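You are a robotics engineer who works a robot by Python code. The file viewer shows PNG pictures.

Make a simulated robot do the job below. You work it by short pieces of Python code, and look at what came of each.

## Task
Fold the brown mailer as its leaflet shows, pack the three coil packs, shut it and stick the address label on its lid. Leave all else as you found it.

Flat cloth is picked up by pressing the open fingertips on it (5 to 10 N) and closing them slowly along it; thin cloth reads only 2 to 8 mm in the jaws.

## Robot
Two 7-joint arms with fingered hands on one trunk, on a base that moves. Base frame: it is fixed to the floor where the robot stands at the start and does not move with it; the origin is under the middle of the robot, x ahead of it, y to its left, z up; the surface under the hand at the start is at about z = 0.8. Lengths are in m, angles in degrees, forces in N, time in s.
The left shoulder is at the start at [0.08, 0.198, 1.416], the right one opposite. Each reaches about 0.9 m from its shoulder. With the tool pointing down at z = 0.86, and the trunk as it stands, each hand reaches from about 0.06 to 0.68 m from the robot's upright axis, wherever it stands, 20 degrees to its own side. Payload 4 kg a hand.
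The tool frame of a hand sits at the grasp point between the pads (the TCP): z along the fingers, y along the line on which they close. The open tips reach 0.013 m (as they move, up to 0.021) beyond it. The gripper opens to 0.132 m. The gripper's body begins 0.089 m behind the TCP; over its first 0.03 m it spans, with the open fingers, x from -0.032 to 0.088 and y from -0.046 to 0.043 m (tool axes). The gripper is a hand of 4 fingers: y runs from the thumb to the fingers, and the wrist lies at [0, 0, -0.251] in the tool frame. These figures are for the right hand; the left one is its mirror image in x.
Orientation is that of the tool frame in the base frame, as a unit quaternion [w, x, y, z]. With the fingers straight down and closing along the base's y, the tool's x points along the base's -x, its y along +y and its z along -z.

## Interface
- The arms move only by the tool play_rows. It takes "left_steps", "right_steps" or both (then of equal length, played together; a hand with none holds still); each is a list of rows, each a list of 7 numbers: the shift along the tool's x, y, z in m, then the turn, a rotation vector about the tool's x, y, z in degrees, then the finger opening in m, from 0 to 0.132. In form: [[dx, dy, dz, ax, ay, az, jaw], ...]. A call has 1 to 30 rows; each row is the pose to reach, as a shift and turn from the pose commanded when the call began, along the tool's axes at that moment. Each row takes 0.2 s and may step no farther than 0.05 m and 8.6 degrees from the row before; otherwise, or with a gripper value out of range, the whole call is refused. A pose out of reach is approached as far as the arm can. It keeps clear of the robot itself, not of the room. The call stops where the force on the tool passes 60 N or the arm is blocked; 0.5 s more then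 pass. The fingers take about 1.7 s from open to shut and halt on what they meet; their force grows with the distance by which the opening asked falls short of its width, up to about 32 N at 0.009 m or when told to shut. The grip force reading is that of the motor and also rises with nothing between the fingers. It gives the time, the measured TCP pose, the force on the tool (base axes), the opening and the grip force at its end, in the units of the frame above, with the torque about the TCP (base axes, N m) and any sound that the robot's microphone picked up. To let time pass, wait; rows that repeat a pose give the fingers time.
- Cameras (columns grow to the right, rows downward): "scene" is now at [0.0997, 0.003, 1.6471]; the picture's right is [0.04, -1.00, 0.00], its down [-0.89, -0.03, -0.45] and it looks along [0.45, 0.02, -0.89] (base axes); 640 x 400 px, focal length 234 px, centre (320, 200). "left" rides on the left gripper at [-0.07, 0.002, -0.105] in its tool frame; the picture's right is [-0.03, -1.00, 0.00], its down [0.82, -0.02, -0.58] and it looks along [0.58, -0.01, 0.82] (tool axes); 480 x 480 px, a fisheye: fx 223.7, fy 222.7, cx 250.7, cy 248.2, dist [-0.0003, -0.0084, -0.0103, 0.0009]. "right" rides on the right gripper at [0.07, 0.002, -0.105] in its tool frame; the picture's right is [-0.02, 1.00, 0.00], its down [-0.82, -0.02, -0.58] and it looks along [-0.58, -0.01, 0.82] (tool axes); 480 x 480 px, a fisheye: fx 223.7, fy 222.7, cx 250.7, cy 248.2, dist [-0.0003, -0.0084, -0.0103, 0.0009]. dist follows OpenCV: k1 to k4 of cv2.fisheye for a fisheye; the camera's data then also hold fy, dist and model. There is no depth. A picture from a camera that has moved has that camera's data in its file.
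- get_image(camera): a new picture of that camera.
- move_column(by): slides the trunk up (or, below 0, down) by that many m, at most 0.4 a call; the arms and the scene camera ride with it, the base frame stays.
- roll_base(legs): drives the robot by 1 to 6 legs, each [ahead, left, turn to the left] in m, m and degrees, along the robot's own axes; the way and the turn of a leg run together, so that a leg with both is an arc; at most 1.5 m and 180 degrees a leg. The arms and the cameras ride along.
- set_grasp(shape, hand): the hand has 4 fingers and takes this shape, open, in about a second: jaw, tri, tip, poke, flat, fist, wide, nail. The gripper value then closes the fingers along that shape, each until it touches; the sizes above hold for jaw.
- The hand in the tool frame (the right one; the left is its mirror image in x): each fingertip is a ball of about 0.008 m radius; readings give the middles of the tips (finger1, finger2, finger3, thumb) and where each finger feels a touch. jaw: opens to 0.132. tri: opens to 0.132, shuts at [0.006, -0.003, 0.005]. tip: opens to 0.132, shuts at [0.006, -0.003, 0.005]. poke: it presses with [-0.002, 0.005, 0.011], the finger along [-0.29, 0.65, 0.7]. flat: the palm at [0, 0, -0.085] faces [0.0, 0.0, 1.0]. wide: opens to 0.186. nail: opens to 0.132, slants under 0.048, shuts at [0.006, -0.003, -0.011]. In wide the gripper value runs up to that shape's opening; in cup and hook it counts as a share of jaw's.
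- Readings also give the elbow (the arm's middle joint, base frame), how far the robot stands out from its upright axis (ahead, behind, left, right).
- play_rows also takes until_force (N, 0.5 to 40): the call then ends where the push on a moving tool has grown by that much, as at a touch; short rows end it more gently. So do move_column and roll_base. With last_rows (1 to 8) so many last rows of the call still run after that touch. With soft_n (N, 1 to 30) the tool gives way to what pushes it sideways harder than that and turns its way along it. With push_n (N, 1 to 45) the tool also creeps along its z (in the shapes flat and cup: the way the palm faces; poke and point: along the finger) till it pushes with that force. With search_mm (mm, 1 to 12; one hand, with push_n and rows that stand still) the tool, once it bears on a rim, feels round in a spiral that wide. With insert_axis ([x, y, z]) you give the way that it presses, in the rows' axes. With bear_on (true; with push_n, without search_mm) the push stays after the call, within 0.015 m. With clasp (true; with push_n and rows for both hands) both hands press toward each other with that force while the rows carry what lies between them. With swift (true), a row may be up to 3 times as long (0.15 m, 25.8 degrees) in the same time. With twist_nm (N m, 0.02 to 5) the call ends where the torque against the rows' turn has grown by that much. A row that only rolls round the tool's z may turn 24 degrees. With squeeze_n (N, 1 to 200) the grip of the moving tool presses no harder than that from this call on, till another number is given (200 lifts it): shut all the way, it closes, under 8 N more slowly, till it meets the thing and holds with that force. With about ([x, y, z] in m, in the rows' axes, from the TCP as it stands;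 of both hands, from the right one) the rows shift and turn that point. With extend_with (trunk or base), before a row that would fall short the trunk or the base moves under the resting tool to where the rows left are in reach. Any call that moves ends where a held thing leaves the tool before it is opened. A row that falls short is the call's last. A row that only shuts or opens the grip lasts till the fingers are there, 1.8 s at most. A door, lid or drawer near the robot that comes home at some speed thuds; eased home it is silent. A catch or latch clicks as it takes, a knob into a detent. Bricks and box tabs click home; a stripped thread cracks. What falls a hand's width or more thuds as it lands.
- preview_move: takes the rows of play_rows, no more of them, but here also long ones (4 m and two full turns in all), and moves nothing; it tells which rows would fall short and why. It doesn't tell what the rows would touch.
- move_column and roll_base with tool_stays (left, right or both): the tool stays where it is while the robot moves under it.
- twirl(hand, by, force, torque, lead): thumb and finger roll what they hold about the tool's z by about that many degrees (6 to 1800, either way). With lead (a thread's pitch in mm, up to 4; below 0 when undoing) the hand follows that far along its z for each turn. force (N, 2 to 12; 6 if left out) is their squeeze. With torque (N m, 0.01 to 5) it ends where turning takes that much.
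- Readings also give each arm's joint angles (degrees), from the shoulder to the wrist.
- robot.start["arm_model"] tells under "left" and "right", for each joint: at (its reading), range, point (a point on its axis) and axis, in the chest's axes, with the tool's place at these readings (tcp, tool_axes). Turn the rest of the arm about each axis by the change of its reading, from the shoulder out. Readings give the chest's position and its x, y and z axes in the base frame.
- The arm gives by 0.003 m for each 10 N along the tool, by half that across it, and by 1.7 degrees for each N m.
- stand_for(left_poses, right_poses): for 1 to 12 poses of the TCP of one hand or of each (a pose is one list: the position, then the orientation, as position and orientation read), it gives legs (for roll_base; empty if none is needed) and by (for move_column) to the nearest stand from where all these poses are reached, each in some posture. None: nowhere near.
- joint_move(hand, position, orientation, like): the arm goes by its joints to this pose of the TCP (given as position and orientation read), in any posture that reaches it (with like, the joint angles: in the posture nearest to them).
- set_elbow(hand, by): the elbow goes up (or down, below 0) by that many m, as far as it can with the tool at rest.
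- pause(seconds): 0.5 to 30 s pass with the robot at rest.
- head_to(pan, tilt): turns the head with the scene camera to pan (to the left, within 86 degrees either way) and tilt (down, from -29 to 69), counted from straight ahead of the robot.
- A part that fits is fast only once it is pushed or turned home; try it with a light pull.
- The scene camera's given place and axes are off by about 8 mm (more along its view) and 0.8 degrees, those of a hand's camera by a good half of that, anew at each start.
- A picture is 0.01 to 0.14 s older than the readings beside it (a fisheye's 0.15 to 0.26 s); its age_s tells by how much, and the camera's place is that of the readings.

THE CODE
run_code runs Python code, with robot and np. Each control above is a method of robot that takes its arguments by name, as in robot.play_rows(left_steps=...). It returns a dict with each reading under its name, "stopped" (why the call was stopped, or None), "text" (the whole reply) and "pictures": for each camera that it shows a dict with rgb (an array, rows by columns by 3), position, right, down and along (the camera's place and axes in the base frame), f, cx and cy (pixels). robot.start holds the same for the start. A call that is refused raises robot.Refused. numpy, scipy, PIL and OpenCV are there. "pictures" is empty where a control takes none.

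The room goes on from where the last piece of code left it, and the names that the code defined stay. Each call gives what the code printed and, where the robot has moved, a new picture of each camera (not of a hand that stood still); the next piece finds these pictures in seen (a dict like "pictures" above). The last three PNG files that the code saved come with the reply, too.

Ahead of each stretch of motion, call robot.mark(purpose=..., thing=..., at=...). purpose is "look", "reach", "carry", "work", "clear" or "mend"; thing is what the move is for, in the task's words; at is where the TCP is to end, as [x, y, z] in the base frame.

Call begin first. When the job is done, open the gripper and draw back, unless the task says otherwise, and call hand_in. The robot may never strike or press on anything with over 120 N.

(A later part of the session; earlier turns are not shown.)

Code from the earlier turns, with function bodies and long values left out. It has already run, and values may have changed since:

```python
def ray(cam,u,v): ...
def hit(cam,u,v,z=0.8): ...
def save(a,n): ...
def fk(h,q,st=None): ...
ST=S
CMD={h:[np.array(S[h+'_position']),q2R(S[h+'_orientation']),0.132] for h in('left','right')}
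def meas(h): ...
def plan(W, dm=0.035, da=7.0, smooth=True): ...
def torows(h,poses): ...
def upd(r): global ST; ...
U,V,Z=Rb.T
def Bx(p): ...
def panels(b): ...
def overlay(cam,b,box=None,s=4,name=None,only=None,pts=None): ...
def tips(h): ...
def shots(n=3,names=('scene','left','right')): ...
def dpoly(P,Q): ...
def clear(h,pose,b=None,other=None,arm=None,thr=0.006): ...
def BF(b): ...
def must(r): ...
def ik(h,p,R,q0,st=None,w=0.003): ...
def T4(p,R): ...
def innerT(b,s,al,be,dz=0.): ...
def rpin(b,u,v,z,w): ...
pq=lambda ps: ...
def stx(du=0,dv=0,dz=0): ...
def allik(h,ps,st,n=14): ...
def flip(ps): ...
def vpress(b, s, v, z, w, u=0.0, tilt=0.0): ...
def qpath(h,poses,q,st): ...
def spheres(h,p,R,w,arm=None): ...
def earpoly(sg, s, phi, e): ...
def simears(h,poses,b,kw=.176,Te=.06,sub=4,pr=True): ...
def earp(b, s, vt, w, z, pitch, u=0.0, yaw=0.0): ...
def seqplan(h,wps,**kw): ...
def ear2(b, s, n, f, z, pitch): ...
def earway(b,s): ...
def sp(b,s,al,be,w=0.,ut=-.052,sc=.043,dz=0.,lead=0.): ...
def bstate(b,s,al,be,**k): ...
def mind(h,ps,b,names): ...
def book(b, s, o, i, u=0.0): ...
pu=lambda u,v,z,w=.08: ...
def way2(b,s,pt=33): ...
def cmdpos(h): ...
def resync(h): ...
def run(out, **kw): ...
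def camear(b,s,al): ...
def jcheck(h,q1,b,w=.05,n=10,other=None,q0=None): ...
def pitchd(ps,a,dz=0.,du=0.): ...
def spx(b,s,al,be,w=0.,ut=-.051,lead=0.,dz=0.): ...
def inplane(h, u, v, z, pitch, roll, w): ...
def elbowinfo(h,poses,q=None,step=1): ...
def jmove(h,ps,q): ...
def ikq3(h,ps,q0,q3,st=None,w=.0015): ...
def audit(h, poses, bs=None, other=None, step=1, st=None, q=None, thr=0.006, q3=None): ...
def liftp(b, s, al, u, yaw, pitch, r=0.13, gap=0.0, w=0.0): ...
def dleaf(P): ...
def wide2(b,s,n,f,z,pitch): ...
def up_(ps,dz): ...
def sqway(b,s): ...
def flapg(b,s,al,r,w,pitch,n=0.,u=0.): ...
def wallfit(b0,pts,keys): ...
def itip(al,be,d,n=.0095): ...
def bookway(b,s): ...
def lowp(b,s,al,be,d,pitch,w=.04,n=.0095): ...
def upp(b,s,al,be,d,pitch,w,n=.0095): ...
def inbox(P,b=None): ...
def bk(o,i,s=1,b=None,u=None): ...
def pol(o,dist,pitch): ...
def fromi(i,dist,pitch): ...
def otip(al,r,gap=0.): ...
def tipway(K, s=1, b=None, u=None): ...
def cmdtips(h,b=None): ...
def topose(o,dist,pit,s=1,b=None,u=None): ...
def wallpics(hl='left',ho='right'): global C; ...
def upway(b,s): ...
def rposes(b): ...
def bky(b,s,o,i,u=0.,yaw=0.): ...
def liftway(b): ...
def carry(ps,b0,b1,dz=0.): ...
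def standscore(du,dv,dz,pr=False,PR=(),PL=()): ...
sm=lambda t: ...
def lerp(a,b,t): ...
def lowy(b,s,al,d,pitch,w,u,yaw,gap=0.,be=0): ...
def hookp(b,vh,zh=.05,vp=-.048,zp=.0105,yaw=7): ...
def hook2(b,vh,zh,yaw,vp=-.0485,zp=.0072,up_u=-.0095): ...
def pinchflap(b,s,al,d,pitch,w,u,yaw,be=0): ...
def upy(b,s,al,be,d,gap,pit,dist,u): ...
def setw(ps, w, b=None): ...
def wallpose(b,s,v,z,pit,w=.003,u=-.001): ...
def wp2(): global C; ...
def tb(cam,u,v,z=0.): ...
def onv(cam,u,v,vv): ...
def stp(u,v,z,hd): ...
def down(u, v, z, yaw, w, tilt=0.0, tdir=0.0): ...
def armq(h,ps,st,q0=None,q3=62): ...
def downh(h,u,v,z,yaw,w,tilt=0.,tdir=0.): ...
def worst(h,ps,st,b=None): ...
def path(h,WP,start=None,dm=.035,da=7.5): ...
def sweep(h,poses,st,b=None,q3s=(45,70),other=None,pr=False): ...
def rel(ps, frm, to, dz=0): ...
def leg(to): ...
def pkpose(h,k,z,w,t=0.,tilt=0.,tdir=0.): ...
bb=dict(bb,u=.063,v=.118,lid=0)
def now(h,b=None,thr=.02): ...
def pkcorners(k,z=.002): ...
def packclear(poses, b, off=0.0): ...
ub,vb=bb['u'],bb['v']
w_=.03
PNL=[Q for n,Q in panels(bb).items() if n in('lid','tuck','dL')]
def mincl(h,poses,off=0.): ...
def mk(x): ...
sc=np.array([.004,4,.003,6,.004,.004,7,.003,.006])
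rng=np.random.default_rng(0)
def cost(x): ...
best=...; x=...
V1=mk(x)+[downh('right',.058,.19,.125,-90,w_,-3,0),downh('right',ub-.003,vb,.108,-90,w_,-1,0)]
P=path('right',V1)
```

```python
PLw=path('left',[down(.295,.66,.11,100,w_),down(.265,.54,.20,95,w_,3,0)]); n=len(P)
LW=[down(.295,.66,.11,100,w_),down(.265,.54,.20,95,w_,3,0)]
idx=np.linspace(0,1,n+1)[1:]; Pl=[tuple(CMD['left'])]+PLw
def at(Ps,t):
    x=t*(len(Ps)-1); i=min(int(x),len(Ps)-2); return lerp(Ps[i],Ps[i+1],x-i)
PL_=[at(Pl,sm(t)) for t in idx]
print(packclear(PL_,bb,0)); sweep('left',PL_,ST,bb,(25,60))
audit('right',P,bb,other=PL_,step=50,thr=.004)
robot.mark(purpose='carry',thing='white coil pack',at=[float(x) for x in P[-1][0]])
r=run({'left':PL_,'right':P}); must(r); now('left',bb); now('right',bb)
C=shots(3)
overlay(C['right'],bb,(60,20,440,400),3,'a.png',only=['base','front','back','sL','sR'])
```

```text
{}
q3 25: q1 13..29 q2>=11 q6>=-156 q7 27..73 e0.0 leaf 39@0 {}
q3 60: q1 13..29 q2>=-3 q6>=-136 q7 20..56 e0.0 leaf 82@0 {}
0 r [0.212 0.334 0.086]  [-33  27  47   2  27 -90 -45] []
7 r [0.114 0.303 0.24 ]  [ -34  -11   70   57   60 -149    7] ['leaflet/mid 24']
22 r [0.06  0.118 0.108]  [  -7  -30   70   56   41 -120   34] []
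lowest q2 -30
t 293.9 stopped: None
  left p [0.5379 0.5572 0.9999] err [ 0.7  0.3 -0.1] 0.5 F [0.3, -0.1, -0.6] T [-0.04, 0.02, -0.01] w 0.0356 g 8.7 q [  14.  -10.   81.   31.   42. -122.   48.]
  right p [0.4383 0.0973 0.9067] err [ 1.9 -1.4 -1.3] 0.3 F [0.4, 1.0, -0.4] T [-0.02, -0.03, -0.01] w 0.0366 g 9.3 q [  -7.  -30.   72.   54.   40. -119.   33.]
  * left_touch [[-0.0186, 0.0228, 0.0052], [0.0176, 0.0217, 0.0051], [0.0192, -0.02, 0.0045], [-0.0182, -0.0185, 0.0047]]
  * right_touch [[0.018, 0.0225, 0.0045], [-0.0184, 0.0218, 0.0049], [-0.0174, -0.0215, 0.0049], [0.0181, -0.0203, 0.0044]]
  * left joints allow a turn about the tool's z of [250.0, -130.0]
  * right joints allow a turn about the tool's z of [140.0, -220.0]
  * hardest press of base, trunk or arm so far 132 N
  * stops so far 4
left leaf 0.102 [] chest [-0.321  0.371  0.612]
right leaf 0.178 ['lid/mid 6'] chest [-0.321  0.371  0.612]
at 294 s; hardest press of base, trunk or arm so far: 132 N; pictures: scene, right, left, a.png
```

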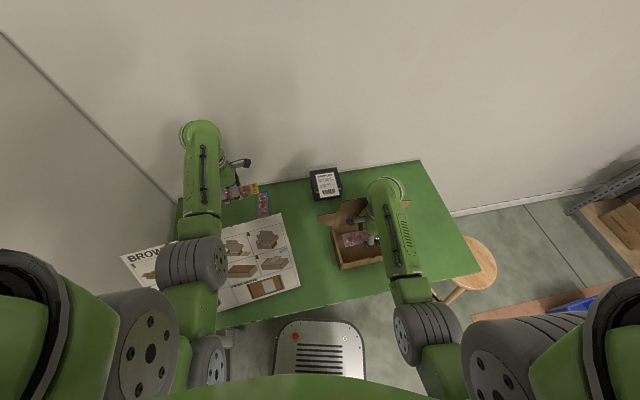

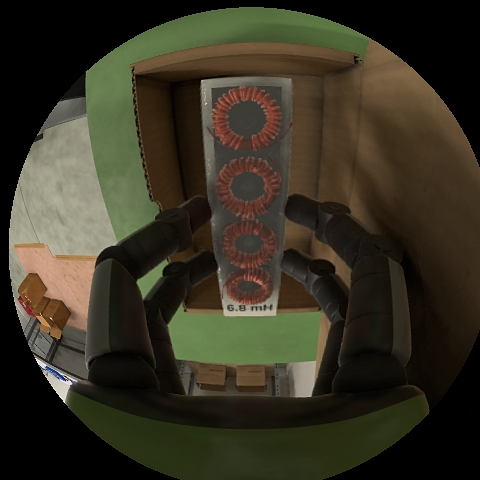

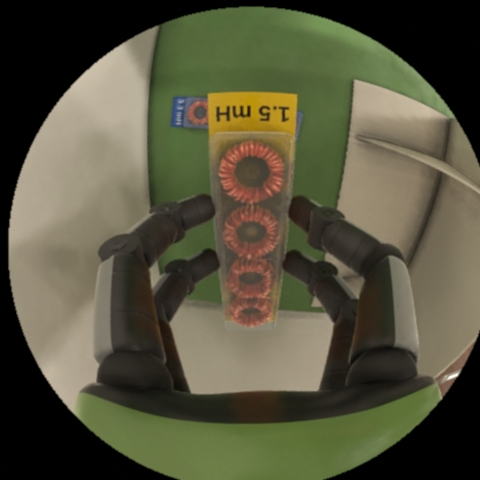

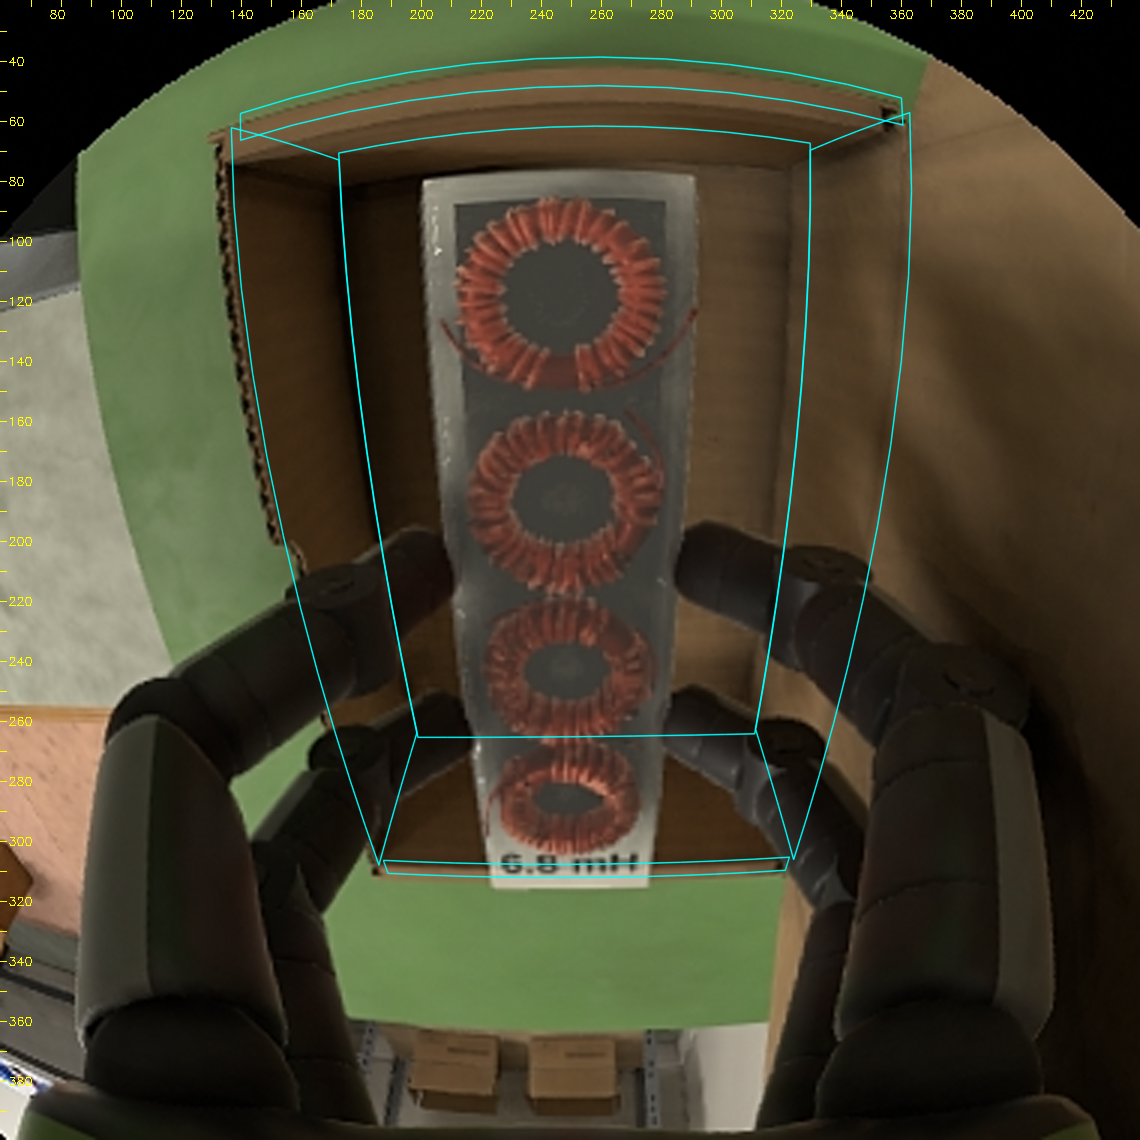

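```python
b3=wallfit(bb,[('right','front',2,132,66),('right','back',2,356,59),('right','front',1,185,310),('right','back',1,321,309)],['u','v','yaw'])
bb=dict(bb,u=b3['u'],v=b3['v'],yaw=b3['yaw']); ub,vb,yb=bb['u'],bb['v'],bb['yaw']
P=[downh('right',ub-.0005,vb+.002,z,-90+yb,w_) for z in(.085,.058,.036,.024)]
r=run({'right':P}); must(r)
r=run({'right':[downh('right',ub-.0005,vb+.002,z,-90+yb,w_) for z in(.020,.0165,.014)]},until_force=2.5)
print(inbox(tips('right')).round(4))
```

```text
[-0.4  1.5  1.6 -0.4 -1.  -0.5  0.  -1.5] {'u': 0.0599, 'v': 0.1152, 'yaw': 0.59}
t 295.1 stopped: None
  right p [0.4382 0.0967 0.8245] err [ 2.2 -1.1  0.5] 0.2 F [1.3, -0.7, -0.1] T [-0.06, 0.02, 0.01] w 0.0366 g 8.9 q [  -7.  -24.   58.   50.   32. -102.   24.]
  * left_touch [[-0.0189, 0.0235, 0.0041], [0.0173, 0.0221, 0.0047], [0.0193, -0.0198, 0.0049], [-0.0178, -0.0193, 0.005]]
  * right_touch [[0.0179, 0.0219, 0.0046], [-0.0175, 0.0207, 0.0049], [-0.018, -0.0217, 0.0052], [0.0185, -0.0196, 0.0048]]
  * right joints allow a turn about the tool's z of [150.0, -200.0]
  * hardest press of base, trunk or arm so far 132 N
  * stops so far 4
!! stopped in row 3 (right hand): the force on the tool changed by as much as was asked; the commanded pose now lies on the row's line, as far along as the tool got
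t 296.4 stopped: stopped in row 3 (right hand): the force on the tool changed by as much as was asked; the commanded pose now lies on the row's line, as far along as the tool got
  right p [0.4386 0.0993 0.817 ] err [1.1 1.3 0.8] 0.0 F [-0.2, 0.4, -0.4] T [-0.02, -0.04, -0.03] w 0.0363 g 9.1 q [  -7.  -23.   57.   50.   31. -101.   23.]
  * left_touch [[-0.0191, 0.023, 0.0049], [0.0178, 0.0217, 0.0052], [0.0196, -0.0201, 0.0044], [-0.0182, -0.0192, 0.0053]]
  * right_touch [[0.0173, 0.0209, 0.0044], [-0.0184, 0.0208, 0.005], [-0.0184, -0.0219, 0.0052], [0.0182, -0.0214, 0.0052]]
  * right joints allow a turn about the tool's z of [150.0, -200.0]
  * hardest press of base, trunk or arm so far 132 N
  * stops so far 4
  * stopped in row 3 (right hand) the force on the tool changed by as much as was asked; the commanded pose now lies on the row's line, as far along as the tool got
[[ 0.0295  0.0211  0.012 ]
 [ 0.0276 -0.0151  0.0115]
 [-0.0247 -0.015   0.0118]
 [-0.0236  0.0205  0.0119]]
at 296 s; hardest press of base, trunk or arm so far: 132 N; pictures: scene, right
```

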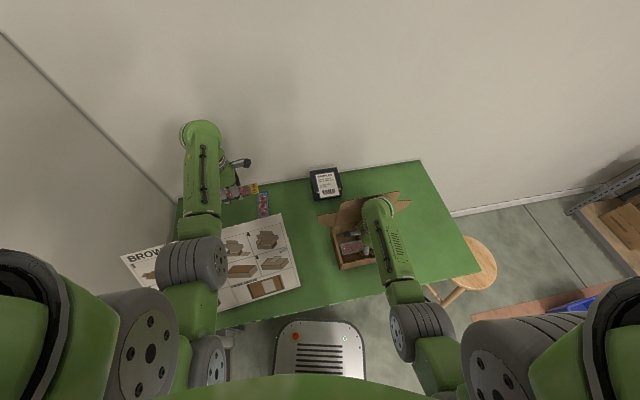

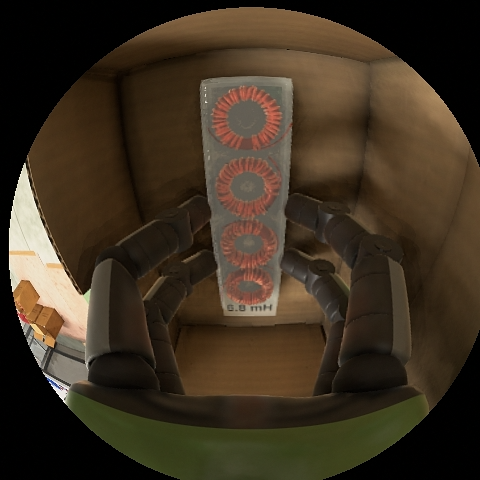

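```python
pr_,Rr=meas('right'); resync('right')
RA=[(pr_+Z*.0005,Rr,.047),(pr_+Z*.003,Rr,.047),(pr_+Z*.022-U*.001,Rr,.047),(pr_+Z*.055-U*.002,Rr,.047)]
RW=[downh('right',.056,.10,.112,-88,.044),downh('right',.05,.0,.135,-70,.04),downh('right',.055,-.09,.17,-20,.036),downh('right',.07,-.12,.205,45,.034),downh('right',.08,-.11,.22,80,.034)]
PR_=RA+path('right',RW,RA[-1],dm=.035,da=7.8); print(len(PR_)); sweep('right',PR_,ST,bb,(45,65,80))
def mkL(x): return [down(.26,.42,.225,92,w_,3,0),down(.20,x[0],x[1],x[2],w_,3,0),down(.125,x[3],x[4],x[5],w_,3,0),down(x[6],x[7],x[8],90,w_,3,0),down(x[9],x[10],.17,90,w_,3,0)]
x=np.array([.32,.29,90,.30,.305,90,.055,.27,.28,.052,.235]); sc=np.array([.01,.008,8,.006,.006,8,.004,.008,.008,.003,.008])
def cost(x): return min(.024,mincl('left',path('left',mkL(x),dm=.02,da=5),0.))-.15*max(x[1],x[4],x[8])
best=cost(x)
for it in range(100):
    y=x+sc*rng.normal(size=11)*(.8 if it<50 else .4); c=cost(y)
    if c>best: x,best=y,c
print(best,x.round(3)); xL=x
VL=mkL(x)+[down(.055,.17,.125,90,w_,2,0),down(ub-.003,vb,.108,90+yb,w_,1,0)]
PL_=path('left',VL); print(len(PL_),packclear(PL_,bb)); sweep('left',PL_,ST,bb,(45,65,85))
```

```text
28
q3 45: q1 -7..23 q2>=-19 q6>=-158 q7 -136..37 e0.0 leaf 173@2 {'table/tip': (4, 0), 'base/tip': (1, 0), 'front/mid': (5, 0), 'back/mid': (0, 0), 'lid/prox': (5, 0), 'lid/mid': (1, 2)}
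q3 65: q1 -7..23 q2>=-28 q6>=-142 q7 -150..31 e0.0 leaf 173@2 {'table/tip': (4, 0), 'base/tip': (1, 0), 'front/mid': (5, 0), 'back/mid': (0, 0), 'lid/prox': (5, 0), 'lid/mid': (1, 2)}
q3 80: q1 -7..23 q2>=-34 q6>=-130 q7 -158..26 e0.0 leaf 173@2 {'table/tip': (4, 0), 'base/tip': (1, 0), 'front/mid': (5, 0), 'back/mid': (0, 0), 'lid/prox': (5, 0), 'lid/mid': (1, 2)}
-0.021896634717227866 [ 0.28   0.289 97.297  0.312  0.306 99.378  0.044  0.3    0.3    0.048  0.265]
22 {'leaf': (19, 15), 'tuck': (28, 9), 'sL': (25, 21), 'iL': (25, 21), 'sR': (25, 21), 'iR': (25, 21)}
q3 45: q1 -45..9 q2>=-40 q6>=-163 q7 67..122 e0.8 leaf 59@11 {}
q3 65: q1 -45..9 q2>=-40 q6>=-163 q7 58..121 e0.8 leaf 59@11 {}
q3 85: q1 -45..9 q2>=-40 q6>=-163 q7 49..120 e0.8 leaf 59@11 {}
at 296 s; hardest press of base, trunk or arm so far: 132 N; pictures: scene
```

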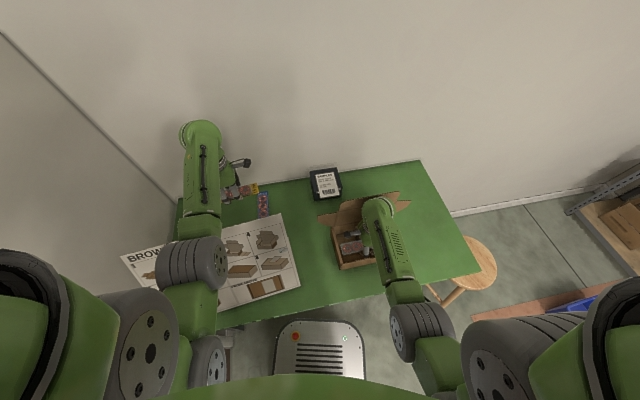

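```python
import inspect
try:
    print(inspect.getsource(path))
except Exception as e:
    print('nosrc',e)
C=shots(3)
for k in C: save(C[k]['rgb'],k+'.png') if False else None
import PIL.Image as I
for k in C:
    im=I.fromarray(np.asarray(C[k]['rgb']).astype('uint8')); im=im.resize((im.width*2,im.height*2),I.LANCZOS); im.save(f'now_{k}.png')
print(CMD); print(ST)
print(type(PR_), len(PR_), PR_[0] if isinstance(PR_,list) else PR_.keys())
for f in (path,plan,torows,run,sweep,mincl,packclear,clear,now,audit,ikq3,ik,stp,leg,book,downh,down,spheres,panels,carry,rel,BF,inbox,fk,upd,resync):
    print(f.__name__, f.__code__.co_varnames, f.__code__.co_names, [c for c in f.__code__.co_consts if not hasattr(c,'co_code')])
```

```text
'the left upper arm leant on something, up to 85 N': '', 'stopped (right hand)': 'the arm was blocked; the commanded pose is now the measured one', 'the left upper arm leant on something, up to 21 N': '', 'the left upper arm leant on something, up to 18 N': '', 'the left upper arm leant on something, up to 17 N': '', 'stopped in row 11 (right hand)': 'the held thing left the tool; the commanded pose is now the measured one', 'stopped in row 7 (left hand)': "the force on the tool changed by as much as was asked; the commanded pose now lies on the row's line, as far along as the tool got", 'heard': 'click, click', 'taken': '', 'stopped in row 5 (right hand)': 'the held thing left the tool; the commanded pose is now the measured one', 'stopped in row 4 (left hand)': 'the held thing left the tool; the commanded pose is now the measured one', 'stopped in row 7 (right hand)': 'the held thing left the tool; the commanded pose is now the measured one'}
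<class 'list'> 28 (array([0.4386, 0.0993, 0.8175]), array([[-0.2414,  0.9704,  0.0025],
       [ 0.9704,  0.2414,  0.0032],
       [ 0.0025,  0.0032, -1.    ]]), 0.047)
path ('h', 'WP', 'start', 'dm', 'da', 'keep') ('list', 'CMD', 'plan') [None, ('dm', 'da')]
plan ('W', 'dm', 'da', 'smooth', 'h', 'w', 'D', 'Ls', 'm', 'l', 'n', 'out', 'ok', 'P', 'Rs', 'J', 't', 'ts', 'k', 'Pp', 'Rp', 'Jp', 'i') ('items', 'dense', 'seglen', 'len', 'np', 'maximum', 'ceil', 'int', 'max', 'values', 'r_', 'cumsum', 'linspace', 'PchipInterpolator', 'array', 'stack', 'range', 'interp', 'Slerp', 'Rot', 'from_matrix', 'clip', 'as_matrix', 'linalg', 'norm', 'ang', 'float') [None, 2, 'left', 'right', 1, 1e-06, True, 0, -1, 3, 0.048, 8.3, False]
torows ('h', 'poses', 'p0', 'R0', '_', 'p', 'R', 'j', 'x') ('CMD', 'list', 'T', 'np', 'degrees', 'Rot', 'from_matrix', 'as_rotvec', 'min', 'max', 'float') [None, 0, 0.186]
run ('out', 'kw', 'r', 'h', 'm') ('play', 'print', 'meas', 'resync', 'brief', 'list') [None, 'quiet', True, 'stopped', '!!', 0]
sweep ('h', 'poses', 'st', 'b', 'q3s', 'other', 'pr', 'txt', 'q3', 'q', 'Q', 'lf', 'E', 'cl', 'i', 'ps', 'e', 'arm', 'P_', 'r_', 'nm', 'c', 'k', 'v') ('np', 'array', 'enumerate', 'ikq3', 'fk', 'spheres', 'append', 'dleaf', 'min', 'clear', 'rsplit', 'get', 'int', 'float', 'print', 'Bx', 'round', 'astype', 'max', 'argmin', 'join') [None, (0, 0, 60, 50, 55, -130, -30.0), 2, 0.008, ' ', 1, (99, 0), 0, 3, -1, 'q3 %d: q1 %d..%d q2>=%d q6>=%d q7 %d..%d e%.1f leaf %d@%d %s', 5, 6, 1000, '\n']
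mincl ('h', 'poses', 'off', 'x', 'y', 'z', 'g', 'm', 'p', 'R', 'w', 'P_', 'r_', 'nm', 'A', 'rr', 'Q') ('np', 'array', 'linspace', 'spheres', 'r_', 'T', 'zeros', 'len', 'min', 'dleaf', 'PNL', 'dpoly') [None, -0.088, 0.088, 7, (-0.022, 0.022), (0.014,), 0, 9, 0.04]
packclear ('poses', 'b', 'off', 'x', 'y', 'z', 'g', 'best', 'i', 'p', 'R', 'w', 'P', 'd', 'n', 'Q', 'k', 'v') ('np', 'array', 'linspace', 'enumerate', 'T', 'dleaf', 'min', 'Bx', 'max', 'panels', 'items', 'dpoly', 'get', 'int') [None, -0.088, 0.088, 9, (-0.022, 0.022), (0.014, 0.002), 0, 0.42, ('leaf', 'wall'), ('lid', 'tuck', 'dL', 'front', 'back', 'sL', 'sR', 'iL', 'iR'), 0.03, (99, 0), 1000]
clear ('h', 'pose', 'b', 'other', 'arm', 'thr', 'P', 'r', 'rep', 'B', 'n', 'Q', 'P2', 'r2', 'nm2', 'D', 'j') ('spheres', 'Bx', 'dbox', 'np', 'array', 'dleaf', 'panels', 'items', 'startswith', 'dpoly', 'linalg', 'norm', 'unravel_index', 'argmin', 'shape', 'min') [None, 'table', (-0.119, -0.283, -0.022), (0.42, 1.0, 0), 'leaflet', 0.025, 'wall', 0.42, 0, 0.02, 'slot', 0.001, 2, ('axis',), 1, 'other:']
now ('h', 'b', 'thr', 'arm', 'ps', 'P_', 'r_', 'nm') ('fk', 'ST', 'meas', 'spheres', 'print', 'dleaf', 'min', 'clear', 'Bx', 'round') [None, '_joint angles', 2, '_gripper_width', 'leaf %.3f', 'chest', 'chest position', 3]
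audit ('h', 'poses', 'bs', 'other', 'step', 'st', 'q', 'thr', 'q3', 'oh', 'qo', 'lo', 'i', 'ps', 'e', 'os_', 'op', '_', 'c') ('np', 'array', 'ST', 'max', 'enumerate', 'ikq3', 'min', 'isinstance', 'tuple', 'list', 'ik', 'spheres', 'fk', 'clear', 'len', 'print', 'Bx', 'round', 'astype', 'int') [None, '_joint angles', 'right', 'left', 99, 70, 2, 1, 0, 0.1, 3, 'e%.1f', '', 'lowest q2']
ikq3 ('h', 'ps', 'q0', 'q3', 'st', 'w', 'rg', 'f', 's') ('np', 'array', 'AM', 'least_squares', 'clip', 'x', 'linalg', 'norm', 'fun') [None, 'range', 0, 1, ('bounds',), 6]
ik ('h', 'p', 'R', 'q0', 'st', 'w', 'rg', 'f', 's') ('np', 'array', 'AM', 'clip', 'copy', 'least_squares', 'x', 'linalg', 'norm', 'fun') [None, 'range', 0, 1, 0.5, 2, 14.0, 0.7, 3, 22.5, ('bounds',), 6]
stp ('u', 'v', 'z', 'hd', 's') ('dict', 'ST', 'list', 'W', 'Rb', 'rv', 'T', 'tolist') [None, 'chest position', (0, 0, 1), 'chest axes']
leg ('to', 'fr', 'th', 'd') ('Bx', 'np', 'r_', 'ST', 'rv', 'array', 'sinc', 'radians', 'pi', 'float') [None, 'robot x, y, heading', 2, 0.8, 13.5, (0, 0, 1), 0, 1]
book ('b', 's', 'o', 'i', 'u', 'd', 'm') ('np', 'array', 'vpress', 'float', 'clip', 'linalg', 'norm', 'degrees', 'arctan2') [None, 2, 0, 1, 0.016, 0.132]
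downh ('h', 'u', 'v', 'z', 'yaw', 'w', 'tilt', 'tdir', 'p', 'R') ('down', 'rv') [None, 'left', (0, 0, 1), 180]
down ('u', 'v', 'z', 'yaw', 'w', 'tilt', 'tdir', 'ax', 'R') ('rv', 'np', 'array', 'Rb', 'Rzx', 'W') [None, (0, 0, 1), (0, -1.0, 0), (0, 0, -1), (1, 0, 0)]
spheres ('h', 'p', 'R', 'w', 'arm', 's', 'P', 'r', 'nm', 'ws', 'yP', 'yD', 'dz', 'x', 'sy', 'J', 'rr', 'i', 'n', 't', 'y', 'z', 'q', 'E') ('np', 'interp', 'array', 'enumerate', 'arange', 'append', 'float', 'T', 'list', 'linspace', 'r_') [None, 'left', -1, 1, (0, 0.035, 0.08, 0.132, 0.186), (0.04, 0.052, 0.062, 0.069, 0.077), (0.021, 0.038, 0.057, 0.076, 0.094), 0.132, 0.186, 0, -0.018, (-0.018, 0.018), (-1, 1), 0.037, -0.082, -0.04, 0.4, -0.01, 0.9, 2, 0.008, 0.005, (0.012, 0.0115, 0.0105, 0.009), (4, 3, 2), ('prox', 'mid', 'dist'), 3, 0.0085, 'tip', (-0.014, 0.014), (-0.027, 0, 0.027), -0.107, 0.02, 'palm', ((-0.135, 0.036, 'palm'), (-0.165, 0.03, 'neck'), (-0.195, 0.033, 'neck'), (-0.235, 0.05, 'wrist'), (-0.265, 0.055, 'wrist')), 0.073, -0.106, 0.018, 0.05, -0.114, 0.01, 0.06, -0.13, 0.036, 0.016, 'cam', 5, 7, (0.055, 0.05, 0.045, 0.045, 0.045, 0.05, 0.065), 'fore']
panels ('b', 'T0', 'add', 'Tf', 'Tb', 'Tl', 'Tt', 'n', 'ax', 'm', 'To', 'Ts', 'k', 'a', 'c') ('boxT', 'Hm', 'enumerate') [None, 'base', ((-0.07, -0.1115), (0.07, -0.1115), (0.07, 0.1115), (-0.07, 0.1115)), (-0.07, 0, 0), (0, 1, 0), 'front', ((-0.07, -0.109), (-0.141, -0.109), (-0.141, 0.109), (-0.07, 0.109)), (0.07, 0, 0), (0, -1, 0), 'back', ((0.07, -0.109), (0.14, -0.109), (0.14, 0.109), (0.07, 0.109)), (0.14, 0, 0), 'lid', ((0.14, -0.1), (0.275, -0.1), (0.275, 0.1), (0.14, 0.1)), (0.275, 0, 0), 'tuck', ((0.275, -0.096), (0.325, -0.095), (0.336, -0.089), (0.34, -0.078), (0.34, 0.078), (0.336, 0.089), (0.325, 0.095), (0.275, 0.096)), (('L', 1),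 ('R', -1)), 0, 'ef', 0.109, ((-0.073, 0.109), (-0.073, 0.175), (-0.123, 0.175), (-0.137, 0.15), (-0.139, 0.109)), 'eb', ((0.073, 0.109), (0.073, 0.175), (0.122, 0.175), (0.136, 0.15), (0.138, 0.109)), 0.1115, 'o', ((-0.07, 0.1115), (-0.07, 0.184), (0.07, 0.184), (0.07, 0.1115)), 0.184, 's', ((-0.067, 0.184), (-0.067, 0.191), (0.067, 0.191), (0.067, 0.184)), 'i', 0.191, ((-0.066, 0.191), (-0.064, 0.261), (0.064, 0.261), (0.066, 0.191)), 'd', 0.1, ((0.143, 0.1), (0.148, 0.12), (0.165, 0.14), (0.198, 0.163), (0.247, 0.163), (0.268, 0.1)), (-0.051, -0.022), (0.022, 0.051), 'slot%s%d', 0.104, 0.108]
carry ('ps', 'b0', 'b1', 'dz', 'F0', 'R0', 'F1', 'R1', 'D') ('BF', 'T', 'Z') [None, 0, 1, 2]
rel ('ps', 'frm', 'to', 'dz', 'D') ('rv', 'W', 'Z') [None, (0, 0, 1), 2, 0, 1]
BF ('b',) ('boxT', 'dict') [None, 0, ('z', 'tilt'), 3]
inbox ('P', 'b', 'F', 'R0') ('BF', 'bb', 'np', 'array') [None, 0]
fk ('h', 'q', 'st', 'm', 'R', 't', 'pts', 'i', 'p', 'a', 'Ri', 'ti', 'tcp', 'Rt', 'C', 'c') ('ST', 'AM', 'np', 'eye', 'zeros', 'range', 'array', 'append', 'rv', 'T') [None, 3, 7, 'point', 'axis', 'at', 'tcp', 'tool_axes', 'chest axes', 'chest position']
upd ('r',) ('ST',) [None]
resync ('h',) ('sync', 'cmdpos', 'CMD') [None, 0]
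at 296 s; hardest press of base, trunk or arm so far: 132 N; pictures: now_scene.png, now_left.png, now_right.png
```

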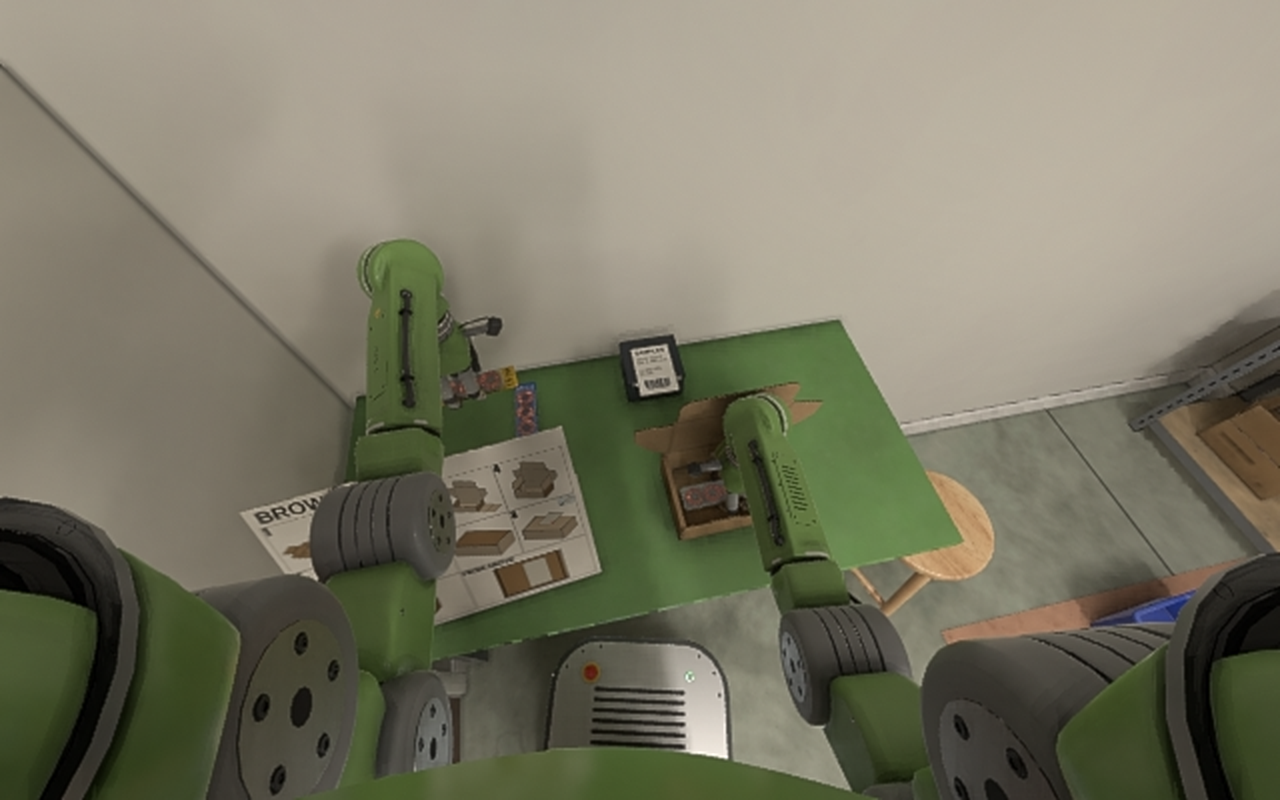

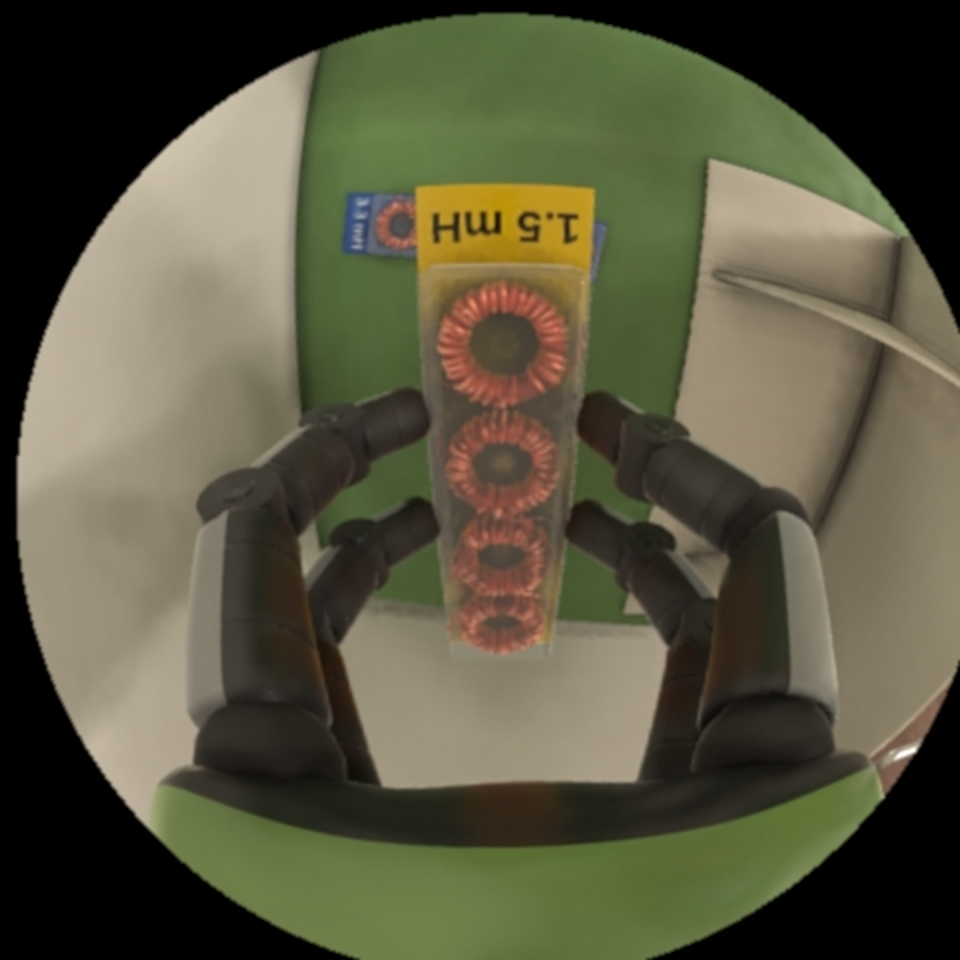

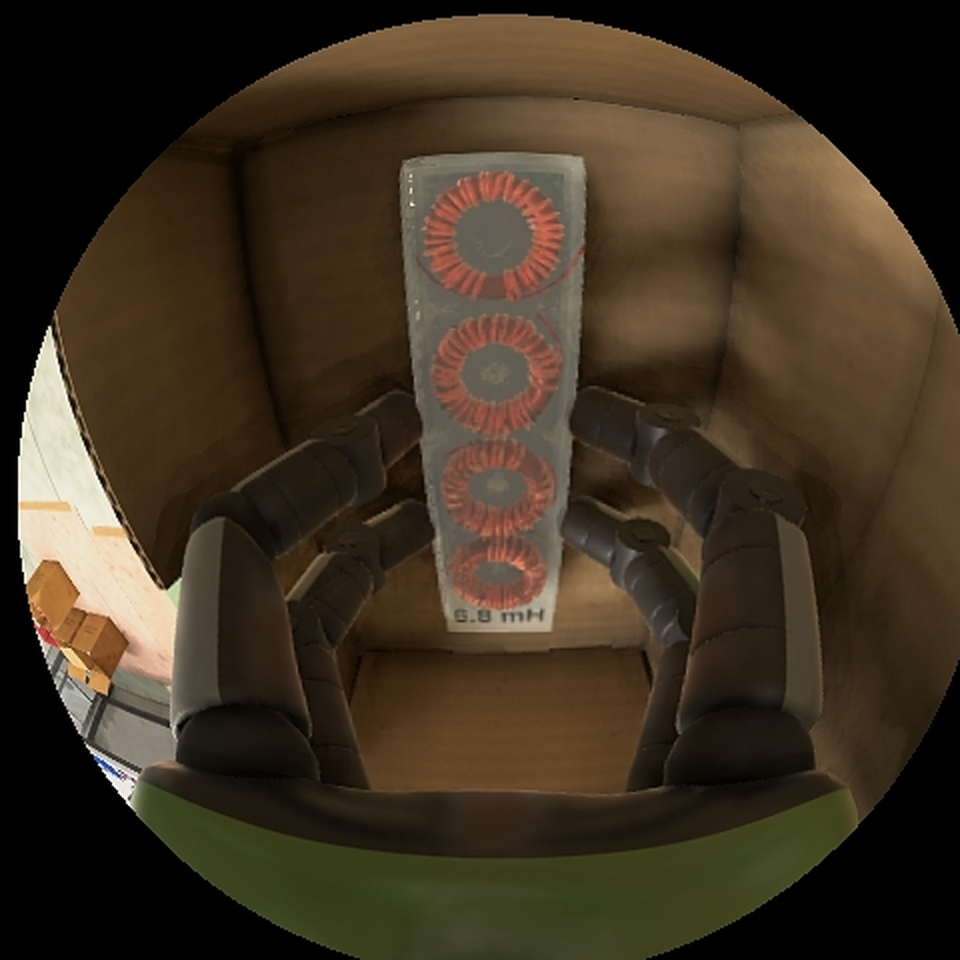

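```python
stP=dict(ST)
def yroute(wp,h='left',w=0.03):
    return path(h,[downh(h,*x,w) for x in wp])
for nm_,wp in {'pos':[(0.245,0.41,0.215,45),(0.195,0.308,0.23,3),(0.128,0.30,0.24,8),(0.052,0.28,0.23,45),(0.052,0.255,0.175,90),(0.058,0.18,0.125,90.6),(0.06,0.1152,0.108,90.6),(0.06,0.1152,0.03,90.6)],
           'neg':[(0.245,0.41,0.215,45),(0.195,0.308,0.23,-3),(0.128,0.303,0.24,-12),(0.052,0.299,0.236,-47),(0.052,0.265,0.175,-89.4),(0.058,0.19,0.125,-89.4),(0.06,0.1152,0.108,-89.4),(0.06,0.1152,0.03,-89.4)]}.items():
    Pp_=yroute(wp)
    print(nm_,len(Pp_),type(Pp_))
    print(packclear(Pp_,bb,0.006))
    print(sweep('left',Pp_,stP,bb,q3s=(55,70)))
```

```text
pos 32 <class 'list'>
{'leaf': (20, 20), 'sL': (10, 30), 'iL': (10, 30), 'sR': (22, 30), 'iR': (22, 30)}
q3 55: q1 -44..11 q2>=-25 q6>=-163 q7 11..108 e0.0 leaf 29@14 {'lid/mid': (7, 28), 'front/mid': (7, 31), 'back/mid': (7, 31)}
q3 70: q1 -44..11 q2>=-25 q6>=-163 q7 1..100 e0.0 leaf 29@14 {'lid/mid': (7, 28), 'front/mid': (7, 31), 'back/mid': (7, 31)}
None
neg 33 <class 'list'>
{'lid': (14, 21), 'tuck': (15, 21), 'dL': (17, 21), 'leaf': (24, 23), 'sL': (22, 31), 'iL': (22, 31), 'sR': (10, 31), 'iR': (10, 31)}
q3 55: q1 -44..11 q2>=-30 q6>=-163 q7 -96..55 e0.0 leaf 24@15 {'leaflet/mid': (25, 15), 'lid/mid': (7, 29), 'front/mid': (7, 32), 'back/mid': (7, 32)}
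q3 70: q1 -44..11 q2>=-30 q6>=-163 q7 -96..48 e0.0 leaf 24@15 {'leaflet/mid': (25, 15), 'lid/mid': (7, 29), 'front/mid': (7, 32), 'back/mid': (7, 32)}
None
at 296 s; hardest press of base, trunk or arm so far: 132 N; pictures: none, as the robot has not moved
```

```python
def toolhit(h,cam,u,v,zt):
    p,R=meas(h)[:2]
    o=np.array(cam['position']); d=ray(cam,u,v)
    d=d[1] if isinstance(d,tuple) else d
    o_=R.T@(o-p); d_=R.T@d
    return o_+d_*(zt-o_[2])/d_[2]
for uv in [(208,93),(297,94),(226,329),(275,328)]:
    print('y',toolhit('left',C['left'],*uv,0.0135).round(4))
for uv in [(200.5,79),(292,78),(224,316),(276.5,315.5)]:
    print('w',toolhit('right',C['right'],*uv,0.008 if uv[1]<100 else 0.0135).round(4), inbox(hit(C['right'],*uv,0.809 if uv[1]<100 else 0.8035)).round(4))
print(inbox(meas('right')[0]))
overlay(C['right'],bb,s=2,name='ov.png')
```

```text
y [-0.0801  0.0271  0.0135]
y [-0.0807 -0.0169  0.0135]
y [0.1061 0.0251 0.0135]
y [ 0.1039 -0.0203  0.0135]
w [ 0.0826 -0.0229  0.008 ] [-0.0203  0.0855  0.009 ]
w [0.082  0.0203 0.008 ] [0.023  0.0848 0.009 ]
w [-0.0929 -0.0254  0.0135] [-0.023  -0.0896  0.0035]
w [-0.0932  0.0204  0.0135] [ 0.0227 -0.0901  0.0035]
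[0.0024 0.0028 0.017 ]
at 296 s; hardest press of base, trunk or arm so far: 132 N; pictures: ov.png
```

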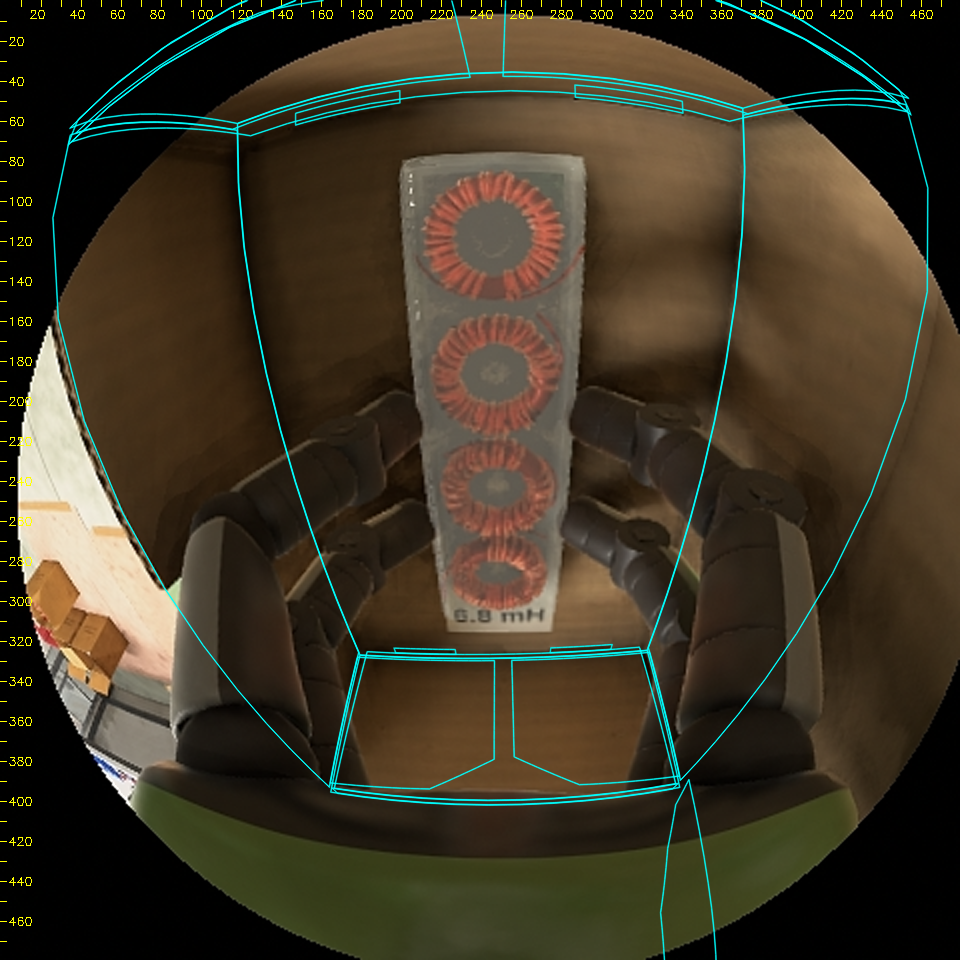

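```python
wpY=[(0.245,0.41,0.21,45),(0.195,0.308,0.222,3),(0.128,0.30,0.228,8),(0.052,0.275,0.218,45),(0.052,0.245,0.17,90),(0.058,0.17,0.125,90.6),(0.060,0.107,0.108,90.6)]
PL_=yroute(wpY)
print(len(PL_),len(PR_))
print(packclear(PL_,bb,0.008))
sweep('left',PL_,stP,bb,q3s=(55,70))
def both(PL,PR,st,q3=60):
    n=max(len(PL),len(PR)); PL=list(PL)+[PL[-1]]*(n-len(PL)); PR=list(PR)+[PR[-1]]*(n-len(PR))
    ql=np.array([0,0,60,50,55,-130,-30.]); qr=ql.copy(); best=(9,0,'')
    out=[]
    for i in range(n):
        ql,_=ikq3('left',PL[i],ql,q3,st); qr,_=ikq3('right',PR[i],qr,q3,st)
        al=fk('left',ql,st)[2]; ar=fk('right',qr,st)[2]
        A,ra,na=spheres('left',*PL[i],al); B,rb_,nb=spheres('right',*PR[i],ar)
        D=np.linalg.norm(A[:,None]-B[None],axis=2)-ra[:,None]-rb_[None]
        j=np.unravel_index(D.argmin(),D.shape); out.append(int(D.min()*1000))
        if D.min()<best[0]: best=(round(float(D.min()),3),i,na[j[0]]+'/'+nb[j[1]])
    return best,out
print(both(PL_,PR_,stP))
print([tuple(Bx(p[0]).round(3)) for p in PR_[::3]])
```

```text
30 28
{'dL': (28, 11), 'leaf': (24, 21), 'sL': (25, 29), 'iL': (25, 29), 'sR': (25, 29), 'iR': (25, 29)}
q3 55: q1 -45..11 q2>=-22 q6>=-163 q7 9..106 e0.0 leaf 27@14 {'lid/mid': (7, 29)}
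q3 70: q1 -45..11 q2>=-24 q6>=-159 q7 0..99 e0.0 leaf 27@14 {'lid/mid': (7, 29)}
((0.074, 29, 'wrist/fore'), [298, 290, 270, 251, 240, 244, 263, 274, 270, 266, 262, 260, 258, 250, 224, 202, 182, 168, 159, 155, 156, 159, 165, 172, 168, 159, 141, 118, 97, 74])
[(np.float64(0.062), np.float64(0.118), np.float64(0.017)), (np.float64(0.06), np.float64(0.118), np.float64(0.072)), (np.float64(0.051), np.float64(0.042), np.float64(0.127)), (np.float64(0.05), np.float64(-0.032), np.float64(0.145)), (np.float64(0.052), np.float64(-0.075), np.float64(0.161)), (np.float64(0.057), np.float64(-0.096), np.float64(0.175)), (np.float64(0.062), np.float64(-0.11), np.float64(0.188)), (np.float64(0.067), np.float64(-0.118), np.float64(0.2)), (np.float64(0.073), np.float64(-0.119), np.float64(0.211)), (np.float64(0.08), np.float64(-0.11), np.float64(0.22))]
at 296 s; hardest press of base, trunk or arm so far: 132 N; pictures: none, as the robot has not moved
```

```python
print([Bx(p[0]).round(3).tolist() for p in PR_[:4]])
PRr=[PR_[0]]+list(PR_); PRr+= [PRr[-1]]*(len(PL_)-len(PRr))
print(both(PL_,PRr,stP)[0])
robot.mark(purpose='carry',thing='coil pack (yellow) to the mailer; right hand lets go of the white one',at=[float(x) for x in PL_[-1][0]])
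r=run({'left':PL_,'right':PRr},squeeze_n=9)
```

```text
[[0.062, 0.118, 0.017], [0.062, 0.118, 0.02], [0.061, 0.118, 0.039], [0.06, 0.118, 0.072]]
(0.074, 29, 'wrist/fore')
t 303.5 stopped: None
  left p [0.4413 0.0835 0.9063] err [ 2.3 -4.6 -1.7] 0.4 F [0.3, 0.0, -0.2] T [0.0, -0.02, 0.0] w 0.0356 g 9.1 q [ -45.   14.   56.   16.   32. -103.   92.]
  right p [ 0.5094 -0.1177  1.0202] err [0.3 0.6 0.2] 0.2 F [0.1, 0.1, 0.1] T [-0.02, 0.01, -0.03] w 0.0349 g 0.0 q [  22.    3.   54.   59.   64. -153. -142.]
  * left_touch [[-0.019, 0.0226, 0.0052], [0.0181, 0.0217, 0.0059], [0.0194, -0.0198, 0.0052], [-0.0172, -0.0188, 0.0051]]
  * left joints allow a turn about the tool's z of [270.0, -80.0]
  * right joints allow a turn about the tool's z of [330.0, -40.0]
  * hardest press of base, trunk or arm so far 132 N
  * stops so far 4
at 304 s; hardest press of base, trunk or arm so far: 132 N; pictures: scene, right, left
```

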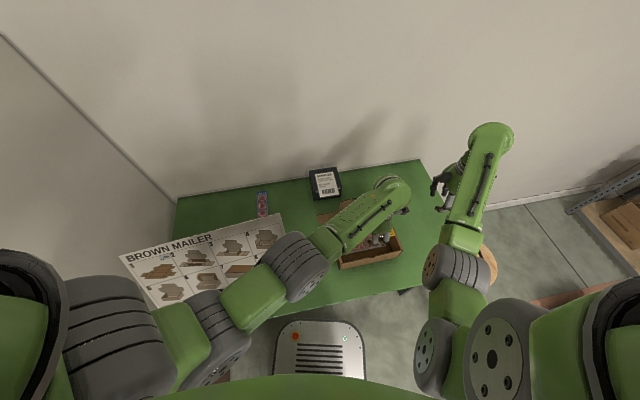

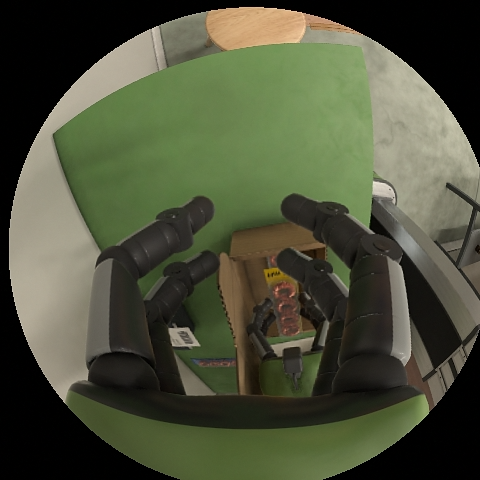

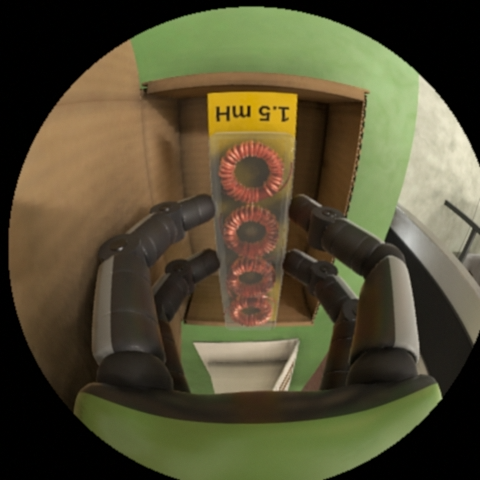

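```python
C=shots(3)
print(inbox(meas('left')[0]), inbox(CMD['left'][0]), inbox(C['left']['position']))
p_,R_=meas('left')[:2]; print('cam from meas',inbox(p_+R_@np.array([-0.07,0.002,-0.105])))
overlay(C['left'],bb,s=2,name='ovl.png',only=['base','front','back','sL','sR','iL','iR','lid'])
overlay(C['right'],bb,box=(180,200,360,400),s=5,name='ovr.png')
```

```text
[ 0.0012 -0.0132  0.1063] [ 0.     -0.0082  0.108 ] [ 0.0076 -0.0816  0.2108]
cam from meas [ 0.004  -0.0831  0.2114]
at 304 s; hardest press of base, trunk or arm so far: 132 N; pictures: ovl.png, ovr.png
```

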